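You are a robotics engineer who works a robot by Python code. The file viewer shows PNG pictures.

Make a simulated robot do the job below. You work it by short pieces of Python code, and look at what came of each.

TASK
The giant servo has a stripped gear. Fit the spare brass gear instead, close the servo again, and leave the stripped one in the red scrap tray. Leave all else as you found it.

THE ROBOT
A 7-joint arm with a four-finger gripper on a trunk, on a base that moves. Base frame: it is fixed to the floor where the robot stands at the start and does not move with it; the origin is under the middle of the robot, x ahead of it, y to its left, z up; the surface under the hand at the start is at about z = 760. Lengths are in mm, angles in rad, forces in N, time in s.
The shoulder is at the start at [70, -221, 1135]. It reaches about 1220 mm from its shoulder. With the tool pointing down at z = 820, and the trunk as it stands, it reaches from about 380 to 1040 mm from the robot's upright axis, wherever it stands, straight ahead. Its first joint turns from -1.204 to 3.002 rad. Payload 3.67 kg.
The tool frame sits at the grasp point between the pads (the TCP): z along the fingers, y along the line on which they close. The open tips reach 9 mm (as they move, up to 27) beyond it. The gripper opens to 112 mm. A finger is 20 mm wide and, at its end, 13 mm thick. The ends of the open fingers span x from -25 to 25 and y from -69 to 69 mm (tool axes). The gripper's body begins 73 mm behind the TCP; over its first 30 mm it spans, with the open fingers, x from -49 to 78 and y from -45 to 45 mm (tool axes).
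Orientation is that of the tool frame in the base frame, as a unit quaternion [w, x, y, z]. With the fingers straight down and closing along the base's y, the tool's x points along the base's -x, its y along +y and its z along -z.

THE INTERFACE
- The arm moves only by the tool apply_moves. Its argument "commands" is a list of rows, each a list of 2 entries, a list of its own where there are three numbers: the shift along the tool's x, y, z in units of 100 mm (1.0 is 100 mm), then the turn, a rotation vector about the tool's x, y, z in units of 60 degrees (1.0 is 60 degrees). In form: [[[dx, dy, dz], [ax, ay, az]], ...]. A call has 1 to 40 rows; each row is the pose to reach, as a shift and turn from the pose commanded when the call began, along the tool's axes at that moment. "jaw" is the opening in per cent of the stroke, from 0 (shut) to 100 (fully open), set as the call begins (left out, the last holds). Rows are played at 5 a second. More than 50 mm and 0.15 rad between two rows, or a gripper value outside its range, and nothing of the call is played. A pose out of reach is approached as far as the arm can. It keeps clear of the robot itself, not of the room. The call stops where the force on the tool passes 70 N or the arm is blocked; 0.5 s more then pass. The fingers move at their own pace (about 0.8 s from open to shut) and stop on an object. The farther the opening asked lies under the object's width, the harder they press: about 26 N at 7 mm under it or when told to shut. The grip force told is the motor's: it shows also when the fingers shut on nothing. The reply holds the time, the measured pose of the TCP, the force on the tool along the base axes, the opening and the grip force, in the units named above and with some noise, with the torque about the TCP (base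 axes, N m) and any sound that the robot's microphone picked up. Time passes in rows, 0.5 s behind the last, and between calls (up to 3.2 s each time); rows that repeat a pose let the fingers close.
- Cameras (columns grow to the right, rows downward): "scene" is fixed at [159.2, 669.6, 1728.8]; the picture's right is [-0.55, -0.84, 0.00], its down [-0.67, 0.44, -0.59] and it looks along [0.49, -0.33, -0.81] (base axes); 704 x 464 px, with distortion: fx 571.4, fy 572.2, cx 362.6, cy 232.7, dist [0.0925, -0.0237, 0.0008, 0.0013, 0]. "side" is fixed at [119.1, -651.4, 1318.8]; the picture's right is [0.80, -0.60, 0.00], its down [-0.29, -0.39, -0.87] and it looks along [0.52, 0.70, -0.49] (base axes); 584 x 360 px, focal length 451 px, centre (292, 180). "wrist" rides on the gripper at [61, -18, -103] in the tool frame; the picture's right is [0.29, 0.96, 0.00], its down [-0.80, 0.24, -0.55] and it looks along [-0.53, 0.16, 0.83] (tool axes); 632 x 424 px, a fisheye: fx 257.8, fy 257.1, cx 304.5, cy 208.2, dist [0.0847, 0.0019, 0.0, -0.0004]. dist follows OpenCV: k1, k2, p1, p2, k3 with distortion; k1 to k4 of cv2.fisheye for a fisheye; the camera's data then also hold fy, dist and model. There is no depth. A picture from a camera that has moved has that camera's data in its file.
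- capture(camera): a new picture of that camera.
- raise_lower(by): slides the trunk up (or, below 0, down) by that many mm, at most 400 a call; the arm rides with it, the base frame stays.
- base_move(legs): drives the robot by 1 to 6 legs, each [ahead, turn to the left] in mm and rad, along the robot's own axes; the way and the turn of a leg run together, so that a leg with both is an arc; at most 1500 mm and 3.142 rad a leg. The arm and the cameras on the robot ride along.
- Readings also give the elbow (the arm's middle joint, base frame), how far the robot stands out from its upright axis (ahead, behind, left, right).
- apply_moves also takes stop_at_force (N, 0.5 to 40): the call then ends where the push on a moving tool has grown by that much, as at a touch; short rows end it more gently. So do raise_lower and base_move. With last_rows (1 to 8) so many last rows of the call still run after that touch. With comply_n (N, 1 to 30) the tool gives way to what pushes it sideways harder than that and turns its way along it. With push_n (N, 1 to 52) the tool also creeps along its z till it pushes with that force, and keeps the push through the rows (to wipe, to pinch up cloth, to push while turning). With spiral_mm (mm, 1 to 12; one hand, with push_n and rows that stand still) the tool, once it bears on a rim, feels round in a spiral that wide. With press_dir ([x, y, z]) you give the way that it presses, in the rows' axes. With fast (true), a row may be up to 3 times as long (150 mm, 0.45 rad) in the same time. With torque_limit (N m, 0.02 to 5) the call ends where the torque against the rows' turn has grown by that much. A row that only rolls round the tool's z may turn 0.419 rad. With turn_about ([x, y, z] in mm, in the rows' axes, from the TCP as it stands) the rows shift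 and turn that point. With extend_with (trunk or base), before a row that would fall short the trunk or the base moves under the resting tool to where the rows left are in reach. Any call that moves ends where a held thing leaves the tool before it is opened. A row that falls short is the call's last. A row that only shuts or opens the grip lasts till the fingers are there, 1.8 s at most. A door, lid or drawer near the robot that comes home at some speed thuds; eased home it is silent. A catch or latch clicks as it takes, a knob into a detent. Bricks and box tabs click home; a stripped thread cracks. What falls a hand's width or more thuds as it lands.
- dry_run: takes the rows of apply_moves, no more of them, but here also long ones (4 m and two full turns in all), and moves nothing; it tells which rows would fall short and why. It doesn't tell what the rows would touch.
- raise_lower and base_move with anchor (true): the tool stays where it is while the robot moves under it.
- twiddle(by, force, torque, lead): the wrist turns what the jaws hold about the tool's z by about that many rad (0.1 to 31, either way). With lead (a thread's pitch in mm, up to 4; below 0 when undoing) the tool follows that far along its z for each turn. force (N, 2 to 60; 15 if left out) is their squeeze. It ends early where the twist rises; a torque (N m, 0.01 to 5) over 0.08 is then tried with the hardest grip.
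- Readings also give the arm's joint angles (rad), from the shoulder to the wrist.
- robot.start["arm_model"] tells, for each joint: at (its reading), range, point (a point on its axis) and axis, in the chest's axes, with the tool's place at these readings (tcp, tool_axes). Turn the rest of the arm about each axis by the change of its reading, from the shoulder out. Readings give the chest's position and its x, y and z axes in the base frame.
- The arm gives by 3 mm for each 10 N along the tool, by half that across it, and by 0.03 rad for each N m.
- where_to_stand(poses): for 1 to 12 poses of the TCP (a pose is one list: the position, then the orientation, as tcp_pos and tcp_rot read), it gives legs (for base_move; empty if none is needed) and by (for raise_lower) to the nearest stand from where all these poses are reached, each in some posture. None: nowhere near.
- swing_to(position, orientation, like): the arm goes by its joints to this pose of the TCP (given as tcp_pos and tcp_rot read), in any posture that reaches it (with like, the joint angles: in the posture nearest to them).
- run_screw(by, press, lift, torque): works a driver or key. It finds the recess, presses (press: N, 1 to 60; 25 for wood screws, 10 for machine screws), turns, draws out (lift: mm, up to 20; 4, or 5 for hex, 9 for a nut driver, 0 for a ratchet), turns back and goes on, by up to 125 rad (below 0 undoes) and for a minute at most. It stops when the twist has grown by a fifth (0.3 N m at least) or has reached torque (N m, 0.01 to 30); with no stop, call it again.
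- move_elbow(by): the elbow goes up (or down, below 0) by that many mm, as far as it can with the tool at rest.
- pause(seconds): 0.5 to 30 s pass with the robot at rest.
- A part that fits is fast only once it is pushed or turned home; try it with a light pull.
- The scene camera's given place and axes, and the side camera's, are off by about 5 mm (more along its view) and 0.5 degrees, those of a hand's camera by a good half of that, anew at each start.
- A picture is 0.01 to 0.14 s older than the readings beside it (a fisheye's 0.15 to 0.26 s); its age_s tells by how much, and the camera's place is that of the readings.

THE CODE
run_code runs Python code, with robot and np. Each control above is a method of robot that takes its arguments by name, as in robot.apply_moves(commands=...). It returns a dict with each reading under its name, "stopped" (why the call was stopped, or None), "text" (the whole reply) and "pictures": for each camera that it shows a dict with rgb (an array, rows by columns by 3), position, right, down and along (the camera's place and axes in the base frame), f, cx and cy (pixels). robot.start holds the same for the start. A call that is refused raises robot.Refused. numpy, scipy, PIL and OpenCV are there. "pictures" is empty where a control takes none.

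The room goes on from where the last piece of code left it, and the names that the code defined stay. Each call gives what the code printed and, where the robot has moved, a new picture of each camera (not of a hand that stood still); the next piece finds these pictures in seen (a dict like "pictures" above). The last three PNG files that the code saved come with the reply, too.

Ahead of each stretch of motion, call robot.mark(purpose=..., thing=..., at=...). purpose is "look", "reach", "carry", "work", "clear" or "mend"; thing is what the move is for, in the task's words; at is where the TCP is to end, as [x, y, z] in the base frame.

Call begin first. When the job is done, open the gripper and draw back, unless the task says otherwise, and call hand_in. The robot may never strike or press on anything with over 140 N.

Request:
begin()

```text
The code runs in /workdir/runs/start0.
time_s: 0.0
tcp_pos: [631.7, 80.0, 961.2]
tcp_rot: [-0.001, 0.0, 1.0, 0.0]
contact_force: [-1.2, -0.6, 0.6]
moment: [-0.01, 0.01, -0.01]
opening: 111.6
grasp_force: 0.0
joint angles: [2.501, -0.072, 0.578, 1.909, -0.45, -0.695, 0.871]
elbow: [403.0, -164.1, 1531.3]
trunk travel left (down, up): [-583.0, 257.0]
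robot x, y, heading: [-1.4, 0.3, -0.005]
stands out: [700.0, 280.0, 300.0, 300.0]
chest position: [0.8, 0.5, 1134.9]
chest axes: [[1.0, 0.0, -0.0002], [0.0, 1.0, 0.0001], [0.0002, -0.0001, 1.0]]
at 0 s; pictures: scene, wrist, side
```

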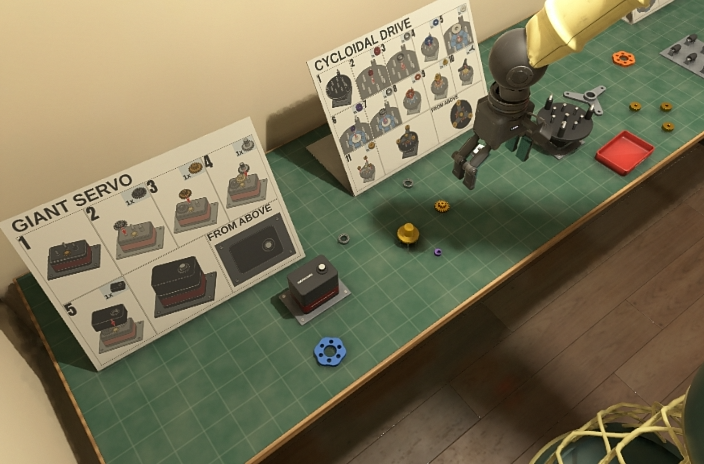

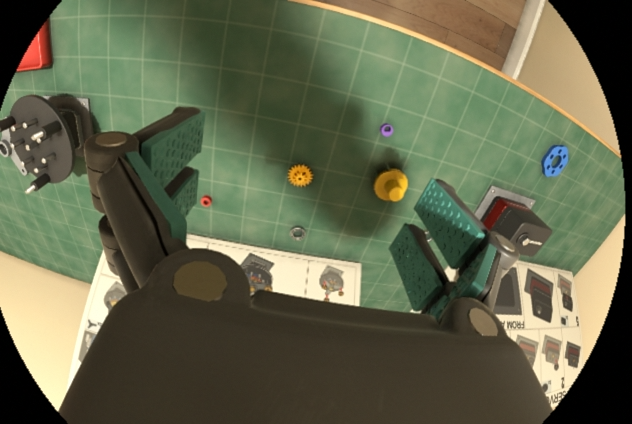

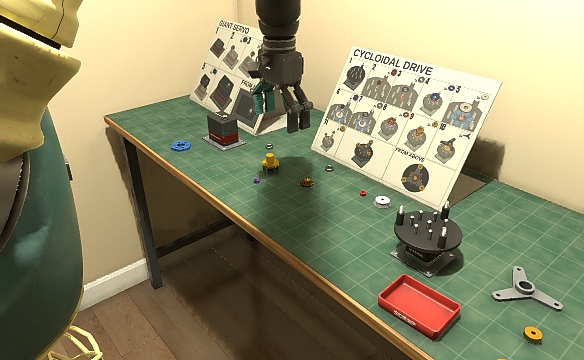

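```python
from PIL import Image
import cv2, os
print(robot.start.keys())
P=robot.start['pictures']
for k,v in P.items():
    print(k,{a:(b if a!='rgb' else b.shape) for a,b in v.items()})
print(robot.start['arm_model'])
def crop(p,box,s,name):
    im=Image.fromarray(p['rgb'] if isinstance(p,dict) else p).crop(box)
    im=im.resize((int(im.width*s),int(im.height*s)),Image.BICUBIC); im.save(name)
crop(P['scene'],(0,110,310,380),4,'a.png')
crop(P['scene'],(260,160,480,380),5,'b.png')
crop(P['side'],(160,10,340,200),5,'c.png')
print(os.getcwd(),os.listdir('.'))
```

```text
dict_keys(['stopped', 'text', 'time_s', 'tcp_pos', 'tcp_rot', 'contact_force', 'moment', 'opening', 'grasp_force', 'joint angles', 'elbow', 'trunk travel left (down, up)', 'robot x, y, heading', 'stands out', 'chest position', 'chest axes', 'pictures', 'arm_model'])
scene {'position': array([ 159.2,  669.6, 1728.8]), 'right': array([-0.5498, -0.8353,  0.    ]), 'down': array([-0.673 ,  0.443 , -0.5923]), 'along': array([ 0.4947, -0.3256, -0.8057]), 'f': 571.4, 'cx': 362.6, 'cy': 232.7, 'fy': 572.2, 'dist': array([ 0.0925, -0.0237,  0.0008,  0.0013,  0.    ]), 'model': 'radial', 'age_s': 0.06, 'rgb': (464, 704, 3)}
wrist {'position': array([ 569.6,   60.2, 1065.8]), 'right': array([-2.887e-01,  9.575e-01,  1.000e-04]), 'down': array([0.7965, 0.2401, 0.555 ]), 'along': array([ 0.5313,  0.1603, -0.8318]), 'f': 257.8, 'cx': 304.5, 'cy': 208.2, 'fy': 257.1, 'dist': array([ 0.0847,  0.0019,  0.    , -0.0004]), 'model': 'fisheye', 'age_s': 0.232, 'rgb': (424, 632, 3)}
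side {'position': array([ 119.1, -651.4, 1318.8]), 'right': array([ 0.8023, -0.5969,  0.    ]), 'down': array([-0.2931, -0.3939, -0.8712]), 'along': array([ 0.52  ,  0.6989, -0.491 ]), 'f': 450.9, 'cx': 292.0, 'cy': 180.0, 'age_s': 0.067, 'rgb': (360, 584, 3)}
{'at': [2.50036, -0.07103, 0.57805, 1.90974, -0.45099, -0.69551, 0.87092], 'range': [[-1.15192, 2.96706], [-0.40143, 2.56563], [-2.56563, 2.56563], [0.03491, 2.51327], [-2.86234, 2.86234], [-2.00713, 2.00713], [-3.00197, 3.00197]], 'point': [[69.8, -136.0, 0.1], [69.8, -221.3, 0.1], [162.9, -210.2, 124.8], [403.7, -164.4, 396.4], [495.6, -80.0, 299.6], [630.3, 80.0, 49.0], [630.3, 80.0, -6.0]], 'axis': [[0.0, -1.0, 0.0001], [0.8014, -0.0001, -0.5981], [0.5966, 0.0711, 0.7994], [-0.4734, 0.8355, 0.279], [0.4128, 0.4903, -0.7676], [0.7653, -0.6437, 0.0004], [0.0004, -0.0001, -1.0]], 'slides': [False, False, False, False, False, False, False], 'tcp': [630.4, 79.9, -172.5], 'tool_axes': [[-1.0, -0.0005, -0.0004], [-0.0005, 1.0, -0.0001], [0.0004, -0.0001, -1.0]]}
/workdir/runs/start0 ['now.json', '.link', '.new', 'a.png', '.mark', 'c.png', '.shown', 'printed.txt', 'pics', 'b.png']
at 0 s; pictures: a.png, b.png, c.png
```

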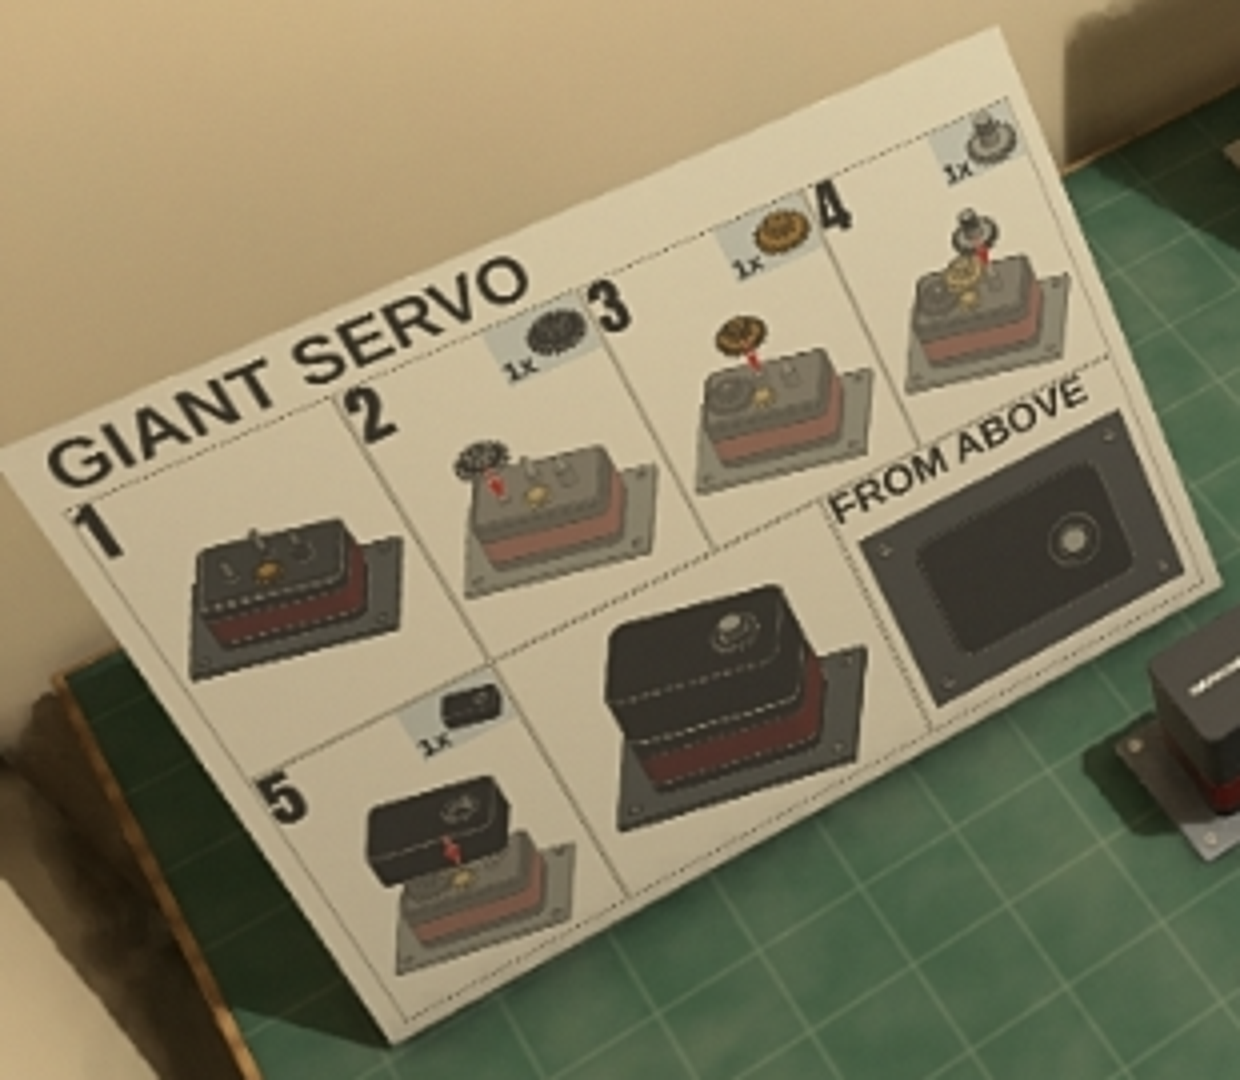

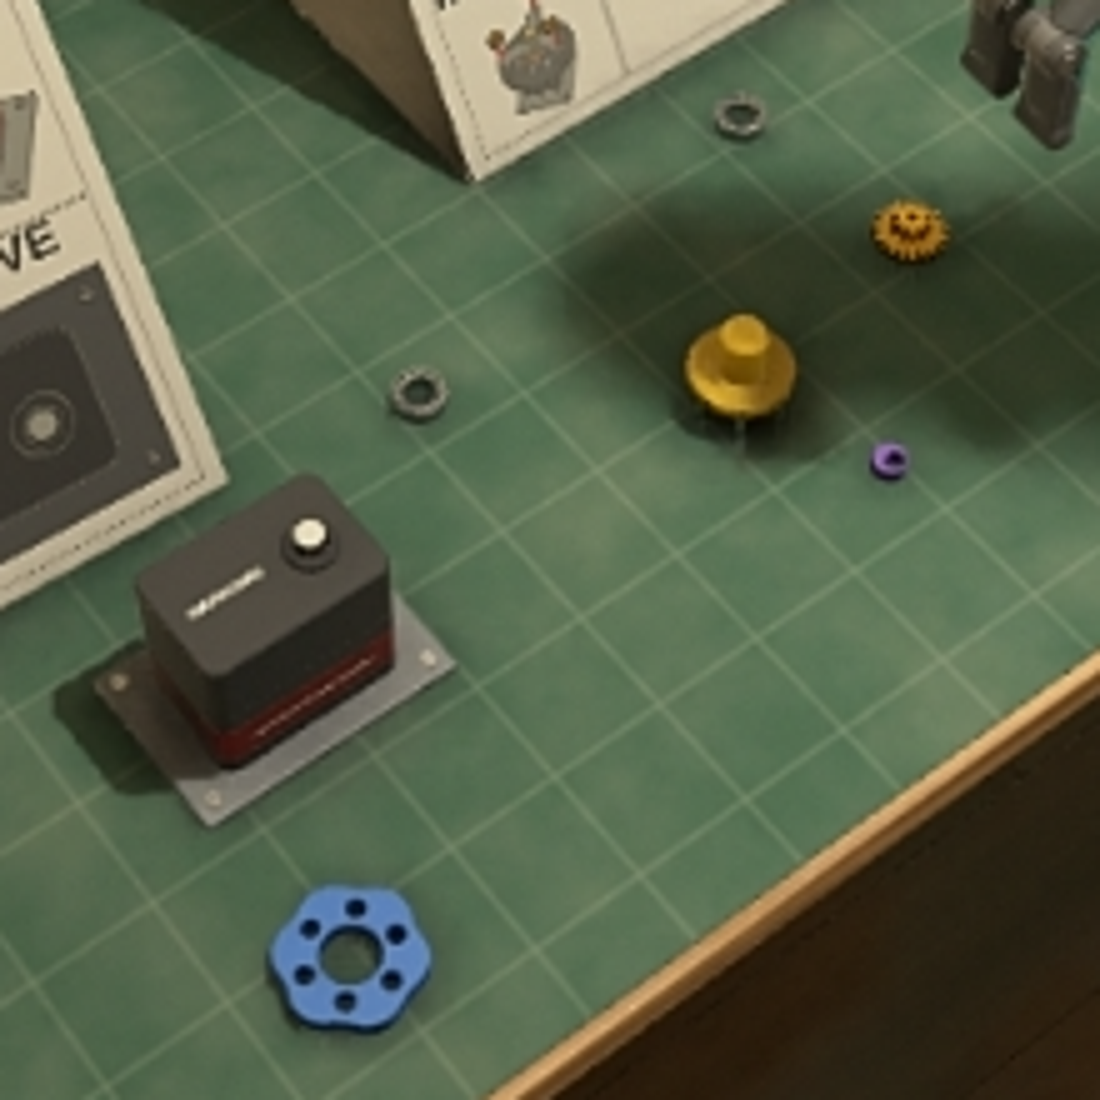

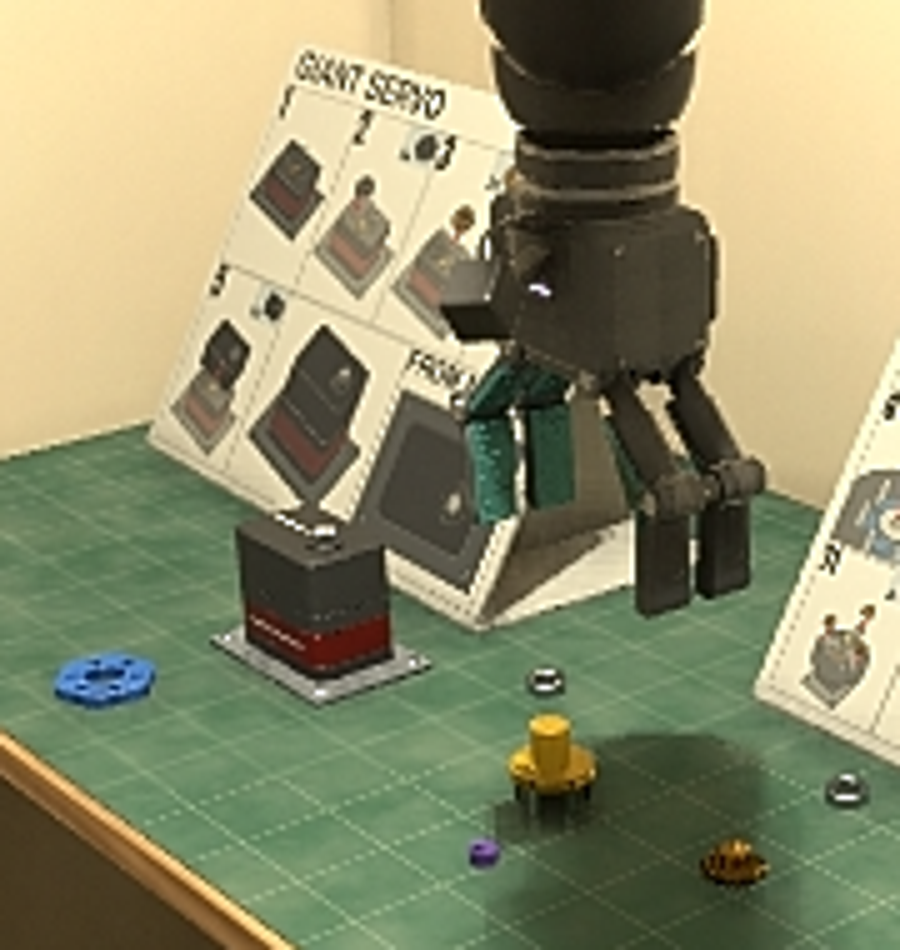

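```python
from scipy.spatial.transform import Rotation as R
from scipy.optimize import least_squares
def Kof(p): return np.array([[p['f'],0,p['cx']],[0,p.get('fy',p['f']),p['cy']],[0,0,1.]])
def Rof(p):
    M=np.array([p['right'],p['down'],p['along']],float)
    u,s,vt=np.linalg.svd(M); return u@vt
def ray(p,uv):
    uv=np.array(uv,float).reshape(-1,1,2); K=Kof(p)
    if p.get('model')=='fisheye': n=cv2.fisheye.undistortPoints(uv,K,np.array(p['dist'],float))
    elif 'dist' in p: n=cv2.undistortPoints(uv,K,np.array(p['dist'],float))
    else: n=cv2.undistortPoints(uv,K,None)
    n=n.reshape(-1,2); d=np.c_[n,np.ones(len(n))]@Rof(p)
    return d/np.linalg.norm(d,axis=1)[:,None]
def proj(p,X):
    X=np.array(X,float).reshape(-1,3); c=(X-p['position'])@Rof(p).T; K=Kof(p)
    if p.get('model')=='fisheye':
        r=np.hypot(c[:,0],c[:,1])+1e-12; th=np.arctan2(r,c[:,2]); k=p['dist']
        td=th*(1+k[0]*th**2+k[1]*th**4+k[2]*th**6+k[3]*th**8)
        x=c[:,0]/r*td; y=c[:,1]/r*td
    else:
        x=c[:,0]/c[:,2]; y=c[:,1]/c[:,2]
        if 'dist' in p:
            k1,k2,p1,p2,k3=p['dist']; r2=x*x+y*y; g=1+k1*r2+k2*r2**2+k3*r2**3
            x,y=x*g+2*p1*x*y+p2*(r2+2*x*x), y*g+p1*(r2+2*y*y)+2*p2*x*y
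    return np.c_[K[0,0]*x+K[0,2],K[1,1]*y+K[1,2]]
def onz(p,uv,z):
    d=ray(p,uv); t=(z-p['position'][2])/d[:,2]; return p['position']+d*t[:,None]
def tri(obs):
    A=np.zeros((3,3));b=np.zeros(3)
    for p,uv in obs:
        d=ray(p,uv)[0]; M=np.eye(3)-np.outer(d,d); A+=M;b+=M@p['position']
    X=np.linalg.solve(A,b)
    return X,[np.round(proj(p,X)[0]-uv,1) for p,uv in obs]
def avg(cam,n=8):
    ps=[robot.capture(camera=cam)['pictures'][cam] for i in range(n)]
    p=dict(ps[-1]); p['rgb']=np.clip(np.mean([q['rgb'].astype(float) for q in ps],0)+.5,0,255).astype(np.uint8)
    for k in ['position','right','down','along']: p[k]=np.mean([q[k] for q in ps],0)
    return p
def ortho(p,c,z,half,s,name=None,gain=1,grid=10):
    # top view: picture up = +x, picture left = +y
    n=int(2*half*s); a=(np.arange(n)+.5)/s-half
    Y,X=np.meshgrid(c[1]-a,c[0]-a)
    uv=proj(p,np.c_[X.ravel(),Y.ravel(),np.full(n*n,z)]).astype(np.float32)
    im=cv2.remap(p['rgb'],uv[:,0].reshape(n,n),uv[:,1].reshape(n,n),cv2.INTER_CUBIC)
    if gain!=1: im=(255*(im/255.)**(1/gain)).astype(np.uint8)
    if grid:
        for g in np.arange(np.ceil((c[0]-half)/grid)*grid,c[0]+half,grid):
            r=int((c[0]-g+half)*s); cv2.line(im,(0,r),(12,r),(255,255,0),1); cv2.putText(im,'%d'%g,(14,r+4),0,.4,(255,255,0),1)
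        for g in np.arange(np.ceil((c[1]-half)/grid)*grid,c[1]+half,grid):
            r=int((c[1]-g+half)*s); cv2.line(im,(r,0),(r,12),(255,255,0),1); cv2.putText(im,'%d'%g,(r-12,24),0,.4,(255,255,0),1)
    if name: Image.fromarray(im).save(name)
    return im
np.set_printoptions(precision=2,suppress=True,linewidth=150)
r=robot.capture(camera='scene'); print(r['text'])
S0=avg('scene');D0=avg('side');W0=avg('wrist')
print(robot.capture(camera='scene')['text'])
print('shaft top',tri([(S0,(260+310/5-.5,160+535/5-.5)),(D0,(160+322/5-.5,10+529/5-.5))]))
print('brass',tri([(S0,(260+910/5-.5,160+228/5-.5)),(D0,(160+733/5-.5,10+862/5-.5)),(W0,(300,175))]))
print('plate corner',tri([(S0,(260+457/5-.5,160+663/5-.5)),(D0,(160+322/5-.5,10+700/5-.5))]))
print('plate corner',tri([(S0,(260+210/5-.5,160+826/5-.5)),(D0,(160+210/5-.5,10+638/5-.5))]))
crop(W0,(260,110,600,290),4,'a.png')
ortho(S0,(650,0),760,620,1,'b.png',grid=100)
crop(S0,(520,20,704,200),6,'c.png')
```

```text
taken
taken
shaft top (array([675.85, 419.85, 854.28]), [array([-0.3, -1. ]), array([-0.5,  0.4])])
brass (array([715.74,  97.96, 770.54]), [array([ 0.7, -0.4]), array([-1.3,  1.2]), array([-0.2,  3.3])])
plate corner (array([644.44, 378.65, 771.86]), [array([-0.6, -1.7]), array([-1. ,  0.7])])
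plate corner (array([634.44, 493.25, 772.48]), [array([-0.3, -1. ]), array([-0.5,  0.4])])
at 0 s; pictures: a.png, b.png, c.png
```

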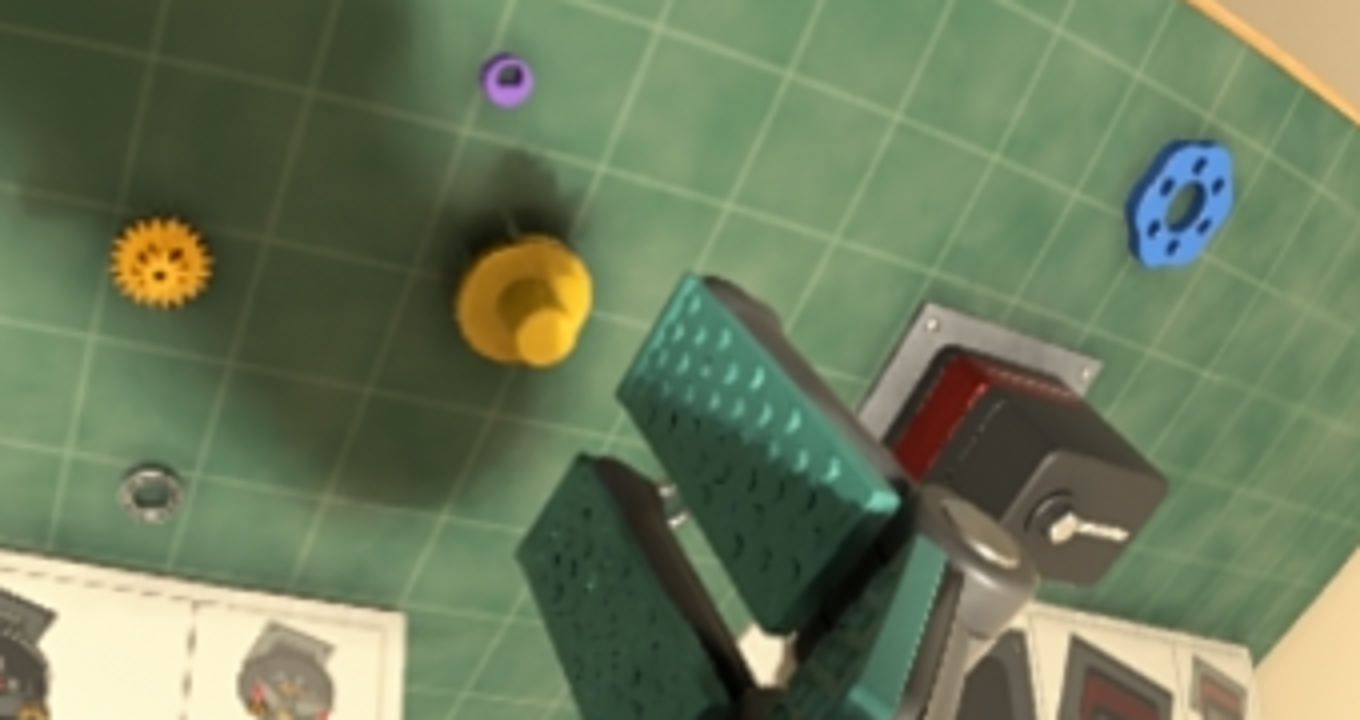

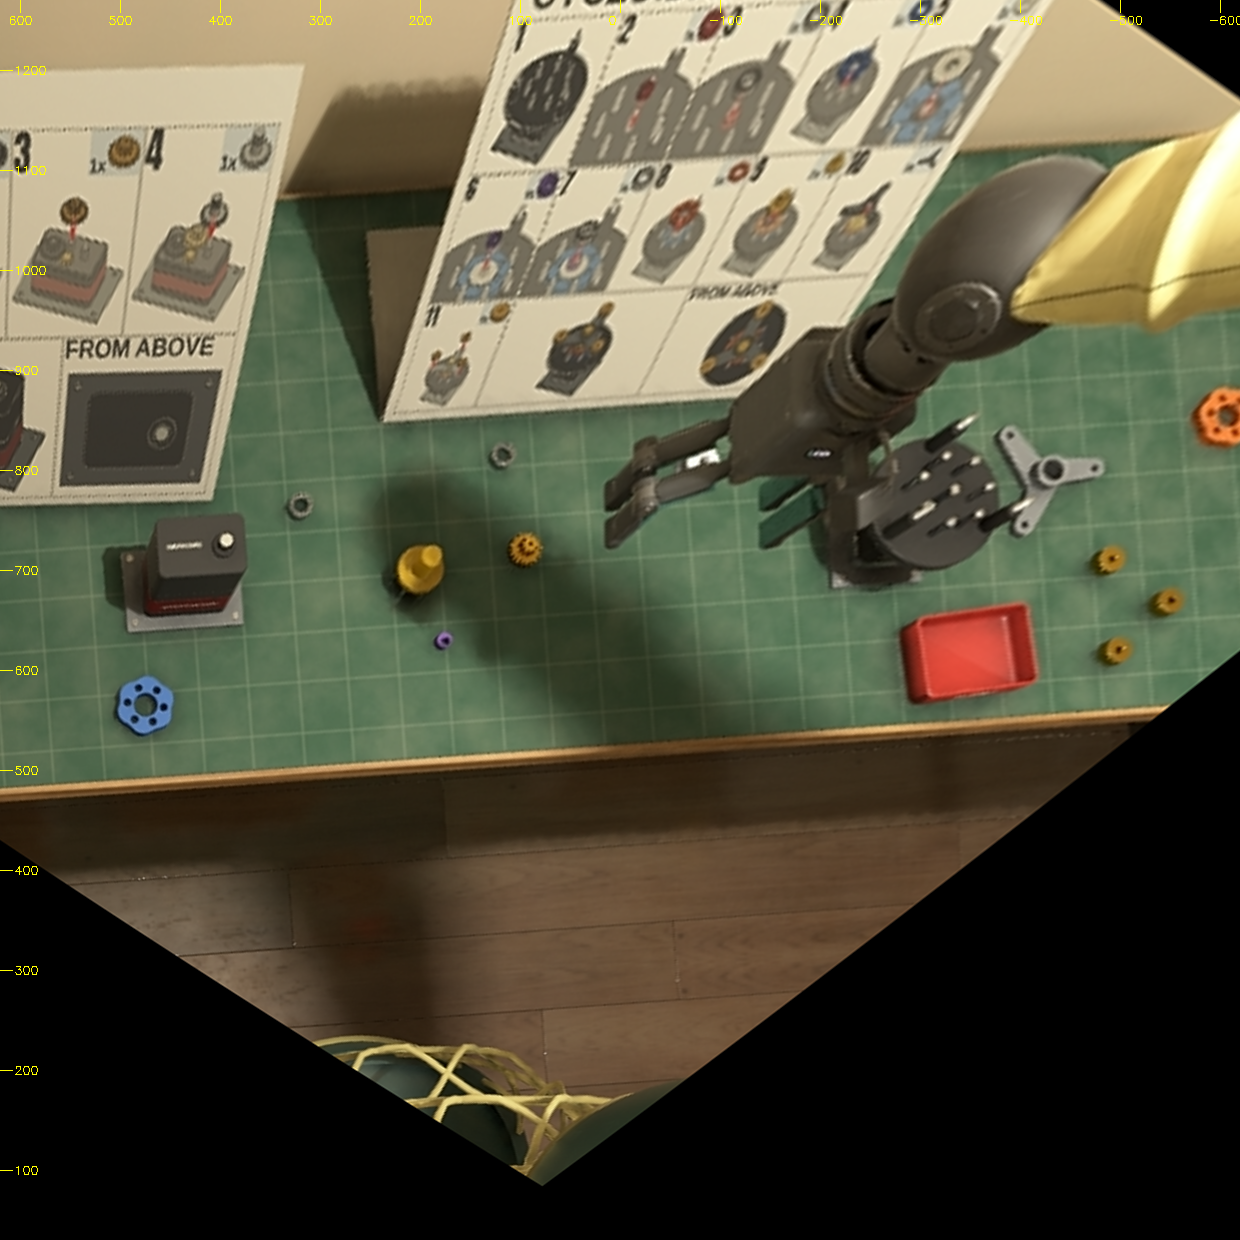

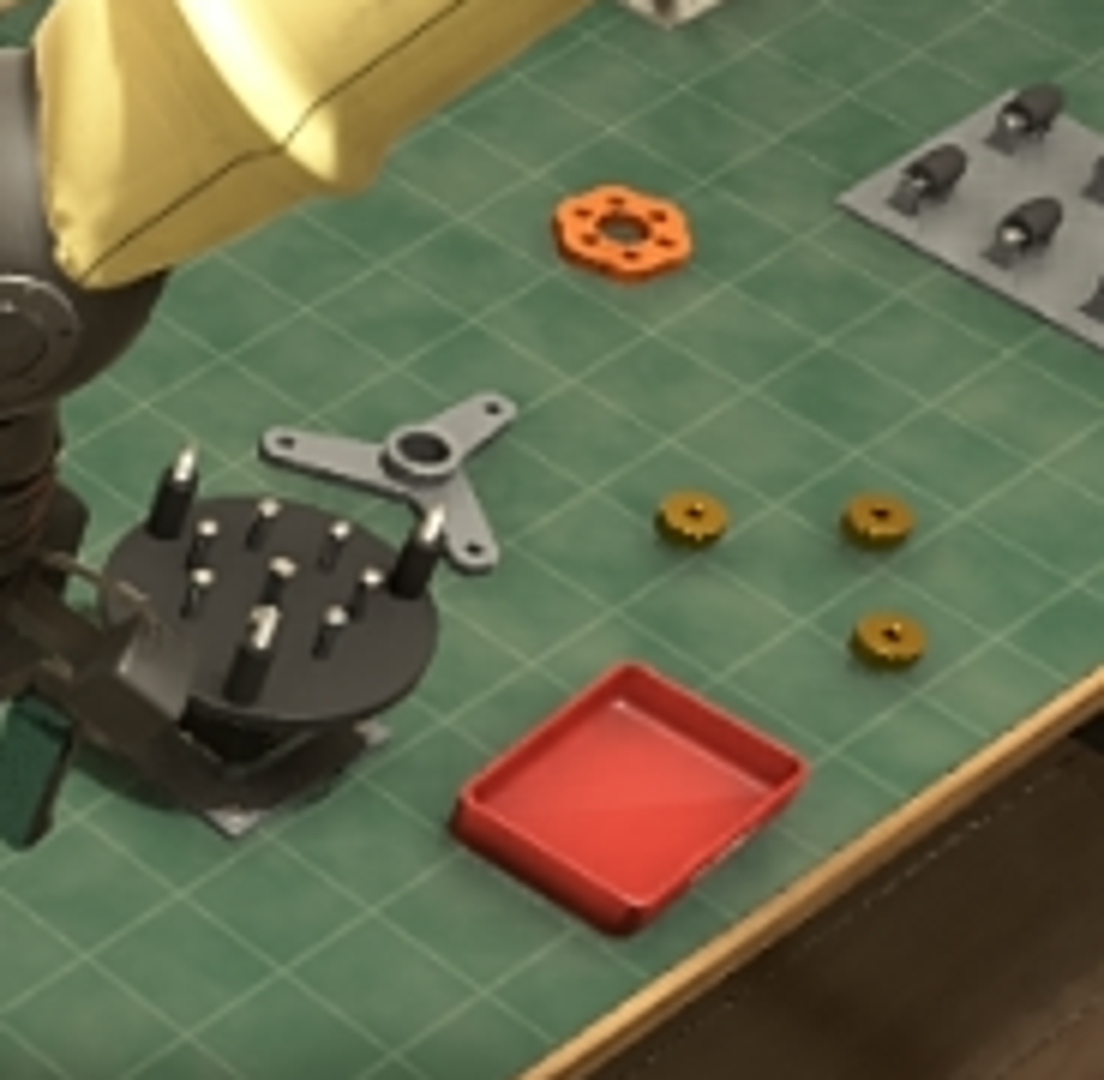

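```python
S0=avg('scene',24);D0=avg('side',24)
def crop(p,box,s,name=None,gain=1,pts=None):
    a=p['rgb'] if isinstance(p,dict) else p
    im=np.array(Image.fromarray(a).crop(box).resize((int((box[2]-box[0])*s),int((box[3]-box[1])*s)),Image.LANCZOS))
    if gain!=1: im=(255*(im/255.)**(1/gain)).astype(np.uint8)
    im=np.ascontiguousarray(im)
    st=10 if s>=5 else 20
    for u in range(-(-box[0]//st)*st,box[2],st):
        x=int((u+.5-box[0])*s); cv2.line(im,(x,0),(x,8),(0,255,255),1); cv2.putText(im,str(u),(x-12,20),0,.4,(0,255,255),1)
    for v in range(-(-box[1]//st)*st,box[3],st):
        y=int((v+.5-box[1])*s); cv2.line(im,(0,y),(8,y),(0,255,255),1); cv2.putText(im,str(v),(10,y+4),0,.4,(0,255,255),1)
    if pts is not None:
        for u,v in pts: cv2.circle(im,(int((u+.5-box[0])*s),int((v+.5-box[1])*s)),1,(255,0,255),-1)
    if name: Image.fromarray(im).save(name)
    return im
crop(S0,(40,130,280,290),6,'a.png',1.3)
crop(S0,(270,245,360,335),12,'b.png',1.5)
crop(D0,(195,100,255,160),18,'c.png',1.5)
```

```text
at 0 s; pictures: a.png, b.png, c.png
```

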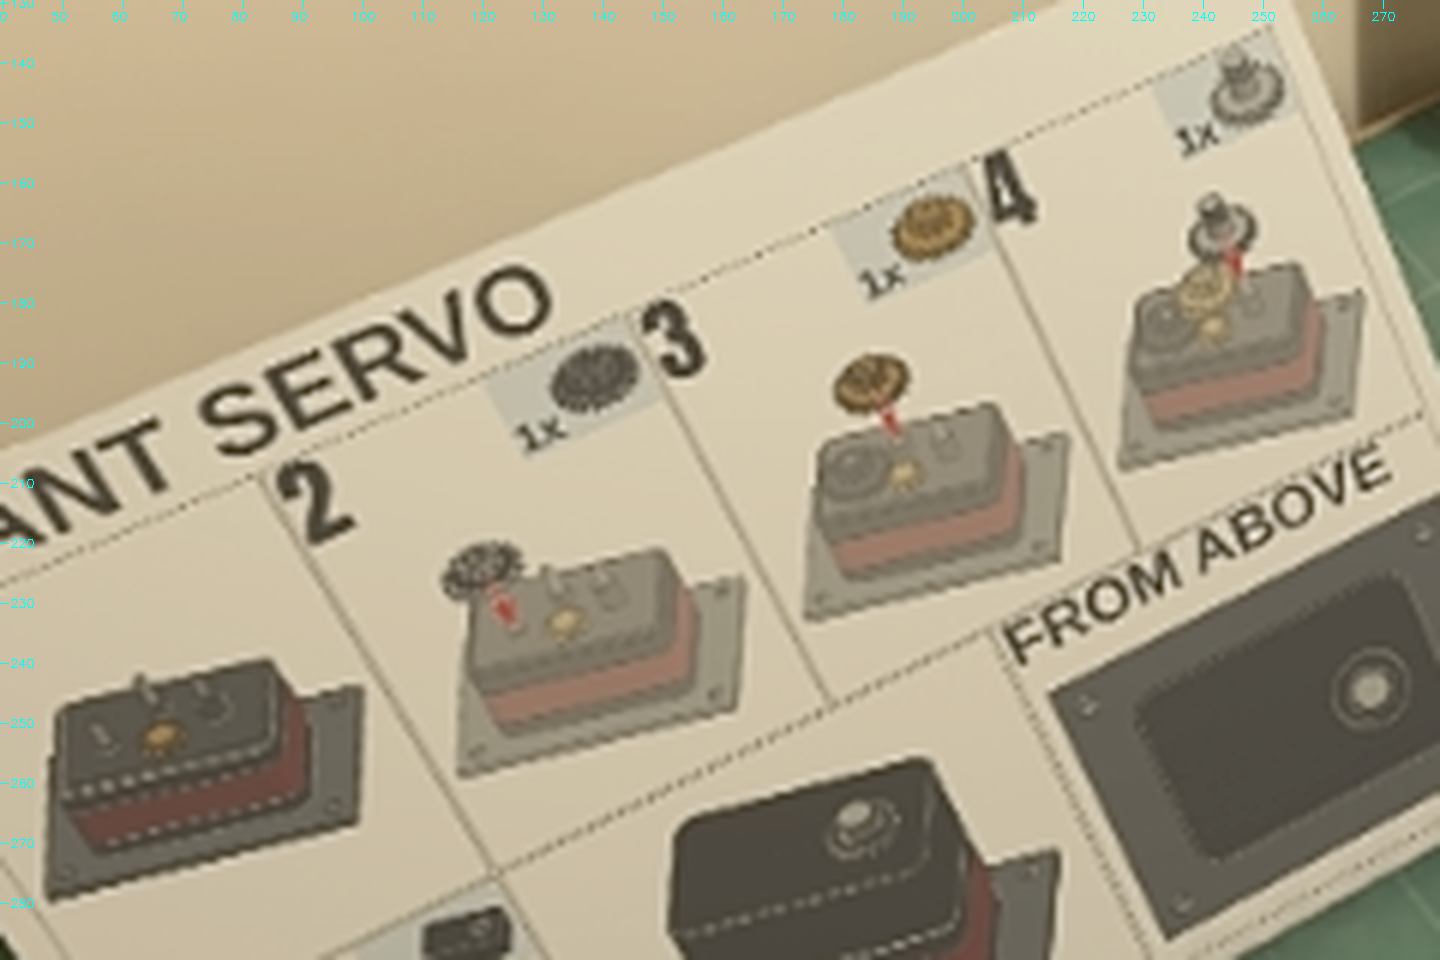

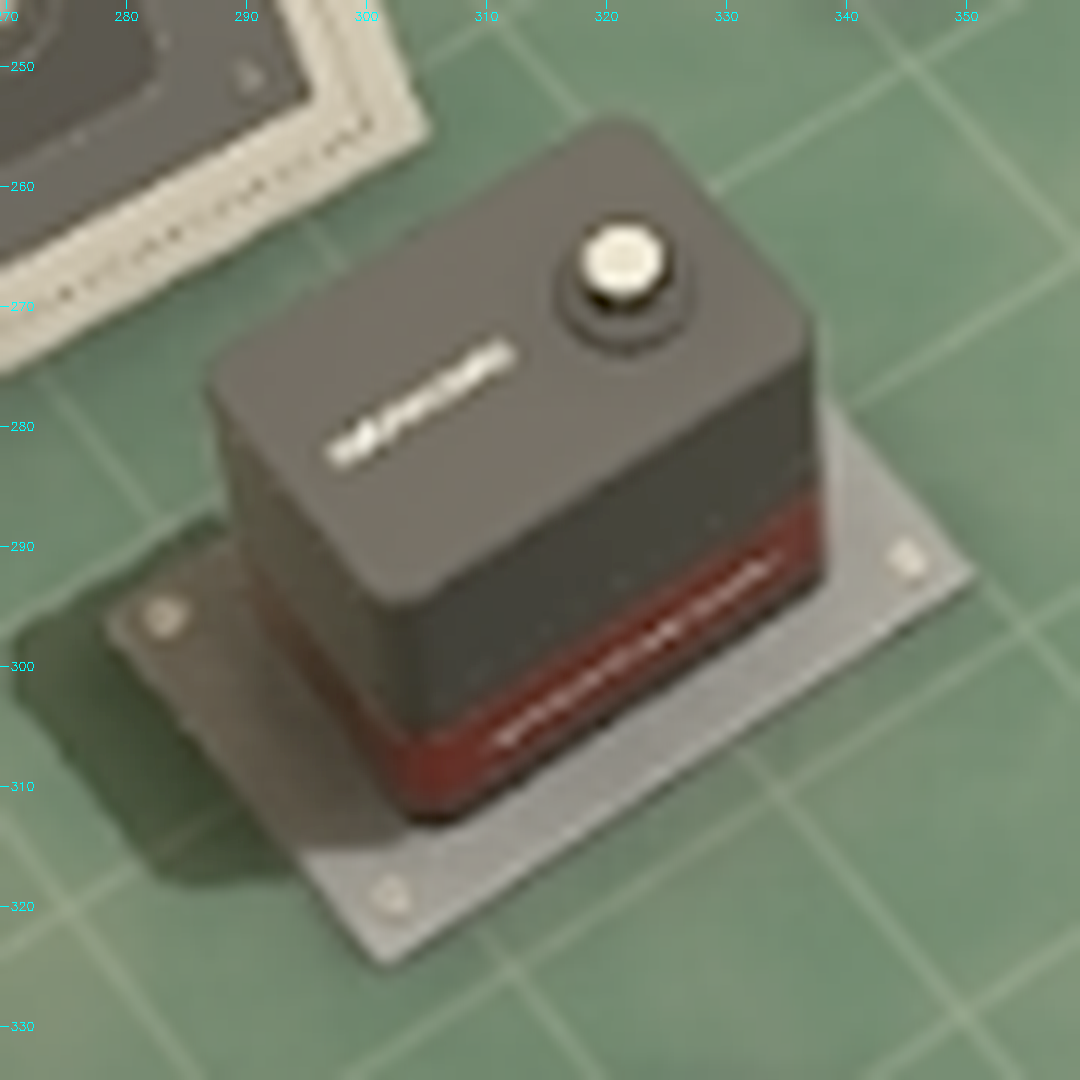

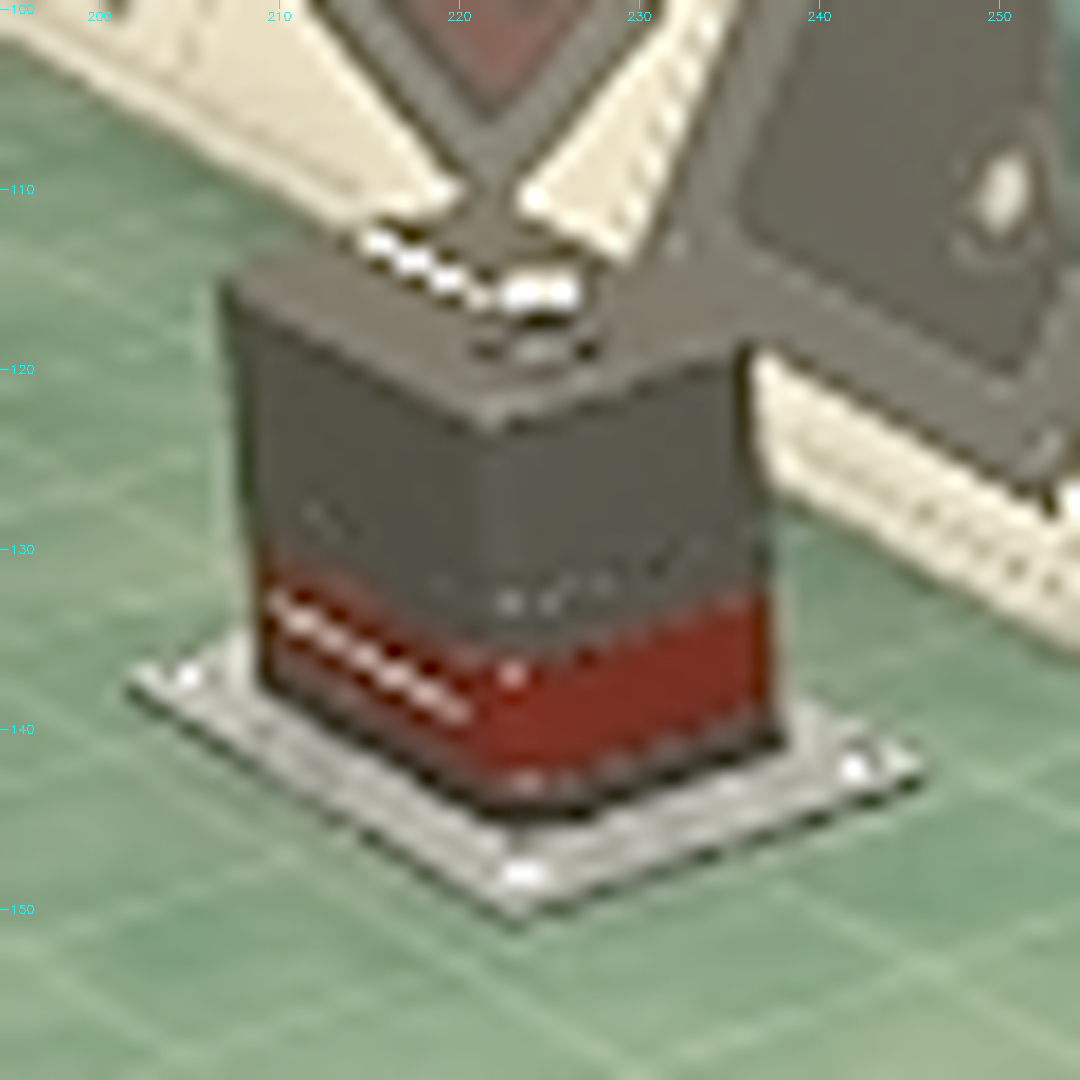

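```python
rs=[robot.capture(camera='wrist') for i in range(5)]
print(rs[0].keys())
for r in rs: print(r['pictures']['wrist']['position'],r['pictures']['wrist']['along']*100)
print(robot.start['tcp_pos'],robot.start['tcp_rot'])
print([m for m in dir(robot) if not m.startswith('_')])
sc=lambda x,y:(270+x/12-.5,245+y/12-.5); sd=lambda x,y:(195+x/18-.5,100+y/18-.5)
for n,a,b in [('shaft',sc(622,260),sd(540,292)),('screw near right',sc(907,557),sd(520,873)),('screw near left',sc(393,895),sd(188,676))]:
    print(n,tri([(S0,a),(D0,b)]))
print(onz(S0,[sc(907,557),sc(393,895),sc(165,617)],765))
top=onz(S0,[sc(195,368),sc(625,100),sc(828,335),sc(392,620)],840); print(top,top.mean(0),np.linalg.norm(top-np.roll(top,1,0),axis=1))
print('shaft',onz(S0,[sc(622,260)],848))
print('board', tri([(S0,(249,117)),(D0,(268,29))]), tri([(S0,(304.5,255.5)),(D0,(255.5,135.5))]), tri([(S0,(98,371)),(D0,(189,97))]))
ortho(S0,(672,440),840,70,7,'a.png',1.5)
ortho(W0,(700,200),760,300,2,'b.png',1.2,grid=50)
def quat(Rm):
    q=R.from_matrix(Rm).as_quat(); return [q[3],q[0],q[1],q[2]]
def rotm(q): return R.from_quat([q[1],q[2],q[3],q[0]]).as_matrix()
RD=np.diag([-1.,1,-1])
def Ryaw(d): return R.from_euler('z',d,degrees=True).as_matrix()@RD
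print(robot.where_to_stand(poses=[[675,440,830]+quat(Ryaw(4)),[675,440,930]+quat(Ryaw(4)),[610,-340,800]+quat(Ryaw(4)),[716,98,790]+quat(Ryaw(4)),[690,440,830]+quat(Ryaw(94))]))
```

```text
dict_keys(['stopped', 'text', 'taken', 'pictures'])
[ 569.6   60.2 1065.8] [ 53.13  16.03 -83.18]
[ 569.6   60.2 1065.8] [ 53.13  16.03 -83.18]
[ 569.6   60.2 1065.8] [ 53.13  16.03 -83.18]
[ 569.6   60.2 1065.8] [ 53.13  16.03 -83.18]
[ 569.6   60.2 1065.8] [ 53.13  16.03 -83.18]
[631.7, 80.0, 961.2] [-0.001, 0.0, 1.0, 0.0]
['Refused', 'start']
shaft (array([677.42, 419.35, 852.85]), [array([-0.3, -1. ]), array([-0.5,  0.4])])
screw near right (array([649.9 , 387.65, 772.95]), [array([-0.2, -0.7]), array([-0.4,  0.3])])
screw near left (array([642.88, 486.61, 773.07]), [array([-0.2, -0.7]), array([-0.4,  0.3])])
[[652.49 385.75 765.  ]
 [645.35 485.45 765.  ]
 [708.91 491.32 765.  ]]
[[701.86 480.59 840.  ]
 [708.17 400.65 840.  ]
 [653.8  397.04 840.  ]
 [647.12 477.39 840.  ]] [677.74 438.92 840.  ] [54.83 80.19 54.49 80.64]
shaft [[678.13 418.62 848.  ]]
board (array([ 851.34,  436.02, 1073.74]), [array([1. , 5.4]), array([ 2. , -2.6])]) (array([769.19, 410.29, 770.07]), [array([-0.5, -1.8]), array([-1. ,  0.8])]) (array([751.94, 827.89, 778.28]), [array([-0.6, -2.3]), array([-0.9,  0.7])])
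{'stopped': None, 'text': 'legs: [[0.0, -1.571], [-150.0, 0.0], [0.0, 1.571]]\nby: 0.0', 'legs': [[0.0, -1.571], [-150.0, 0.0], [0.0, 1.571]], 'by': 0.0, 'pictures': {}}
at 0 s; pictures: scene, wrist, side, a.png, b.png
```

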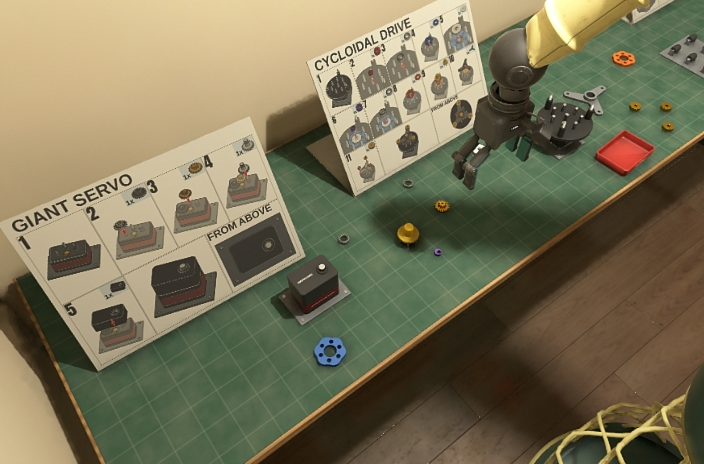

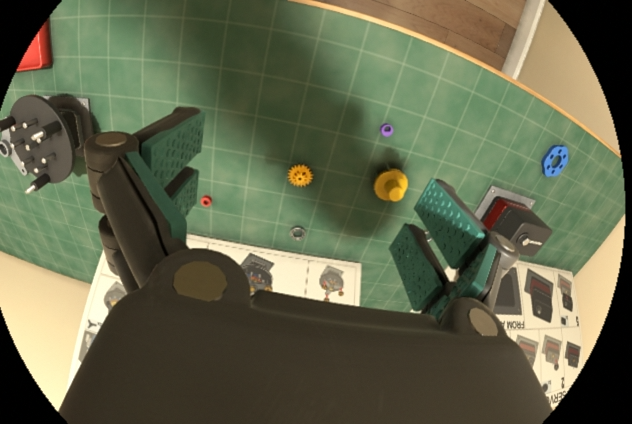

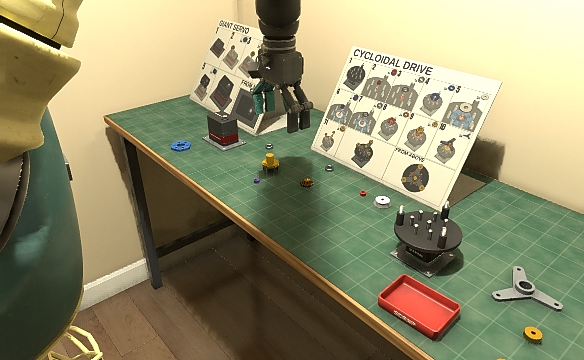

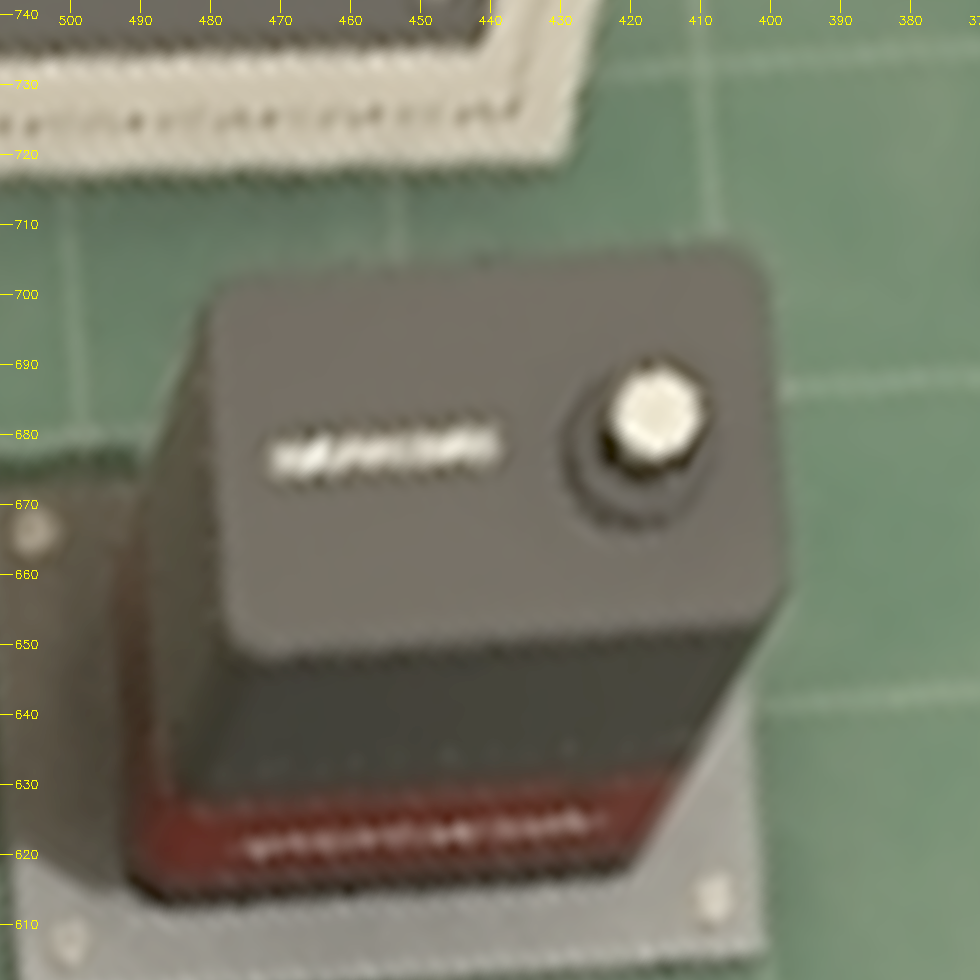

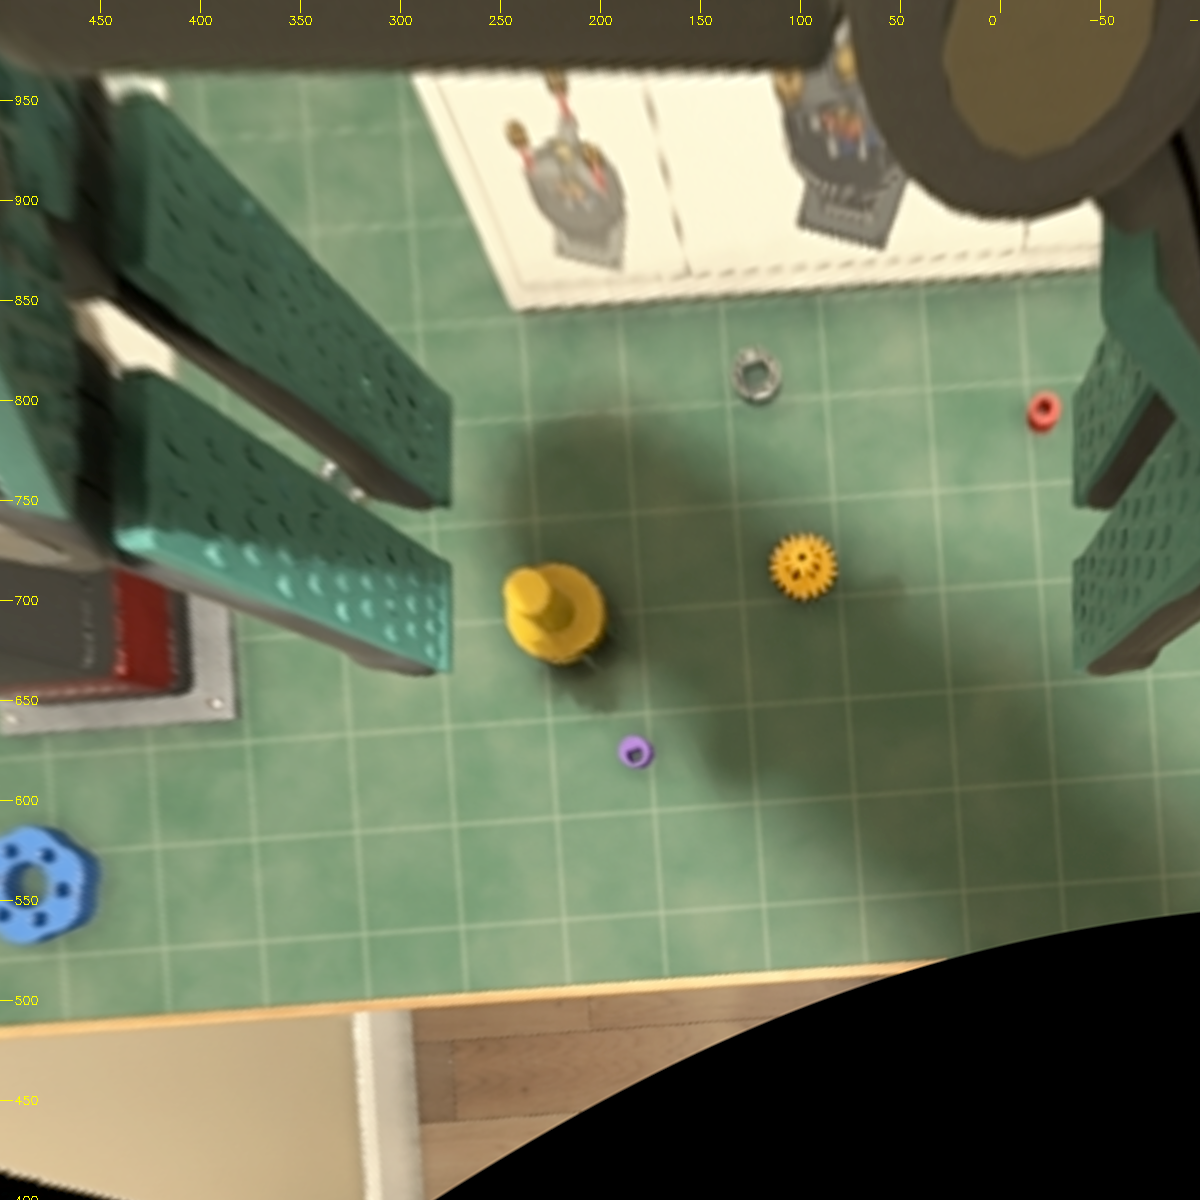

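```python
cmdP=np.array([631.0,80.0,962.0]); cmdR=RD.copy()
def rows_of(poses):
    out=[]
    for p,Rm in poses:
        d=cmdR.T@(np.array(p,float)-cmdP)/100; a=R.from_matrix(cmdR.T@Rm).as_rotvec()/(np.pi/3)
        out.append([[float(x) for x in d],[float(x) for x in a]])
    return out
for p,y in [([678,440,830],4),([678,440,930],4),([610,-340,800],4),([716,98,790],4),([690,440,830],94),([690,440,830],-86),([690,455,830],4),([580,330,785],4),([690,455,830],50)]:
    print(p,y,robot.where_to_stand(poses=[p+quat(Ryaw(y))])['text'].replace('\n',' '))
    print('   ',robot.dry_run(commands=rows_of([([p[0],p[1],930],Ryaw(y)),(p,Ryaw(y))]))['text'])
```

```text
[678, 440, 830] 4 legs: [[0.0, -1.571], [-150.0, 0.0], [0.0, 1.571]] by: 0.0
    every row is in reach
[678, 440, 930] 4 legs: [[0.0, -1.571], [-150.0, 0.0], [0.0, 1.571]] by: 0.0
    every row is in reach
[610, -340, 800] 4 legs: [] by: 0.0
    every row is in reach
[716, 98, 790] 4 legs: [] by: 0.0
    every row is in reach
[690, 440, 830] 94 legs: [[0.0, 0.785], [106.1, 0.0], [0.0, -0.785]] by: 0.0
    every row is in reach
[690, 440, 830] -86 legs: [[0.0, 0.785], [106.1, 0.0], [0.0, -0.785]] by: 0.0
    every row is in reach
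[690, 455, 830] 4 legs: [[0.0, 1.107], [167.7, 0.0], [0.0, -1.107]] by: -100.0
    every row is in reach
[580, 330, 785] 4 legs: [] by: 0.0
    every row is in reach
[690, 455, 830] 50 legs: [[0.0, 0.464], [167.7, 0.0], [0.0, -0.464]] by: 0.0
    every row is in reach
at 0 s; pictures: scene, wrist, side
```

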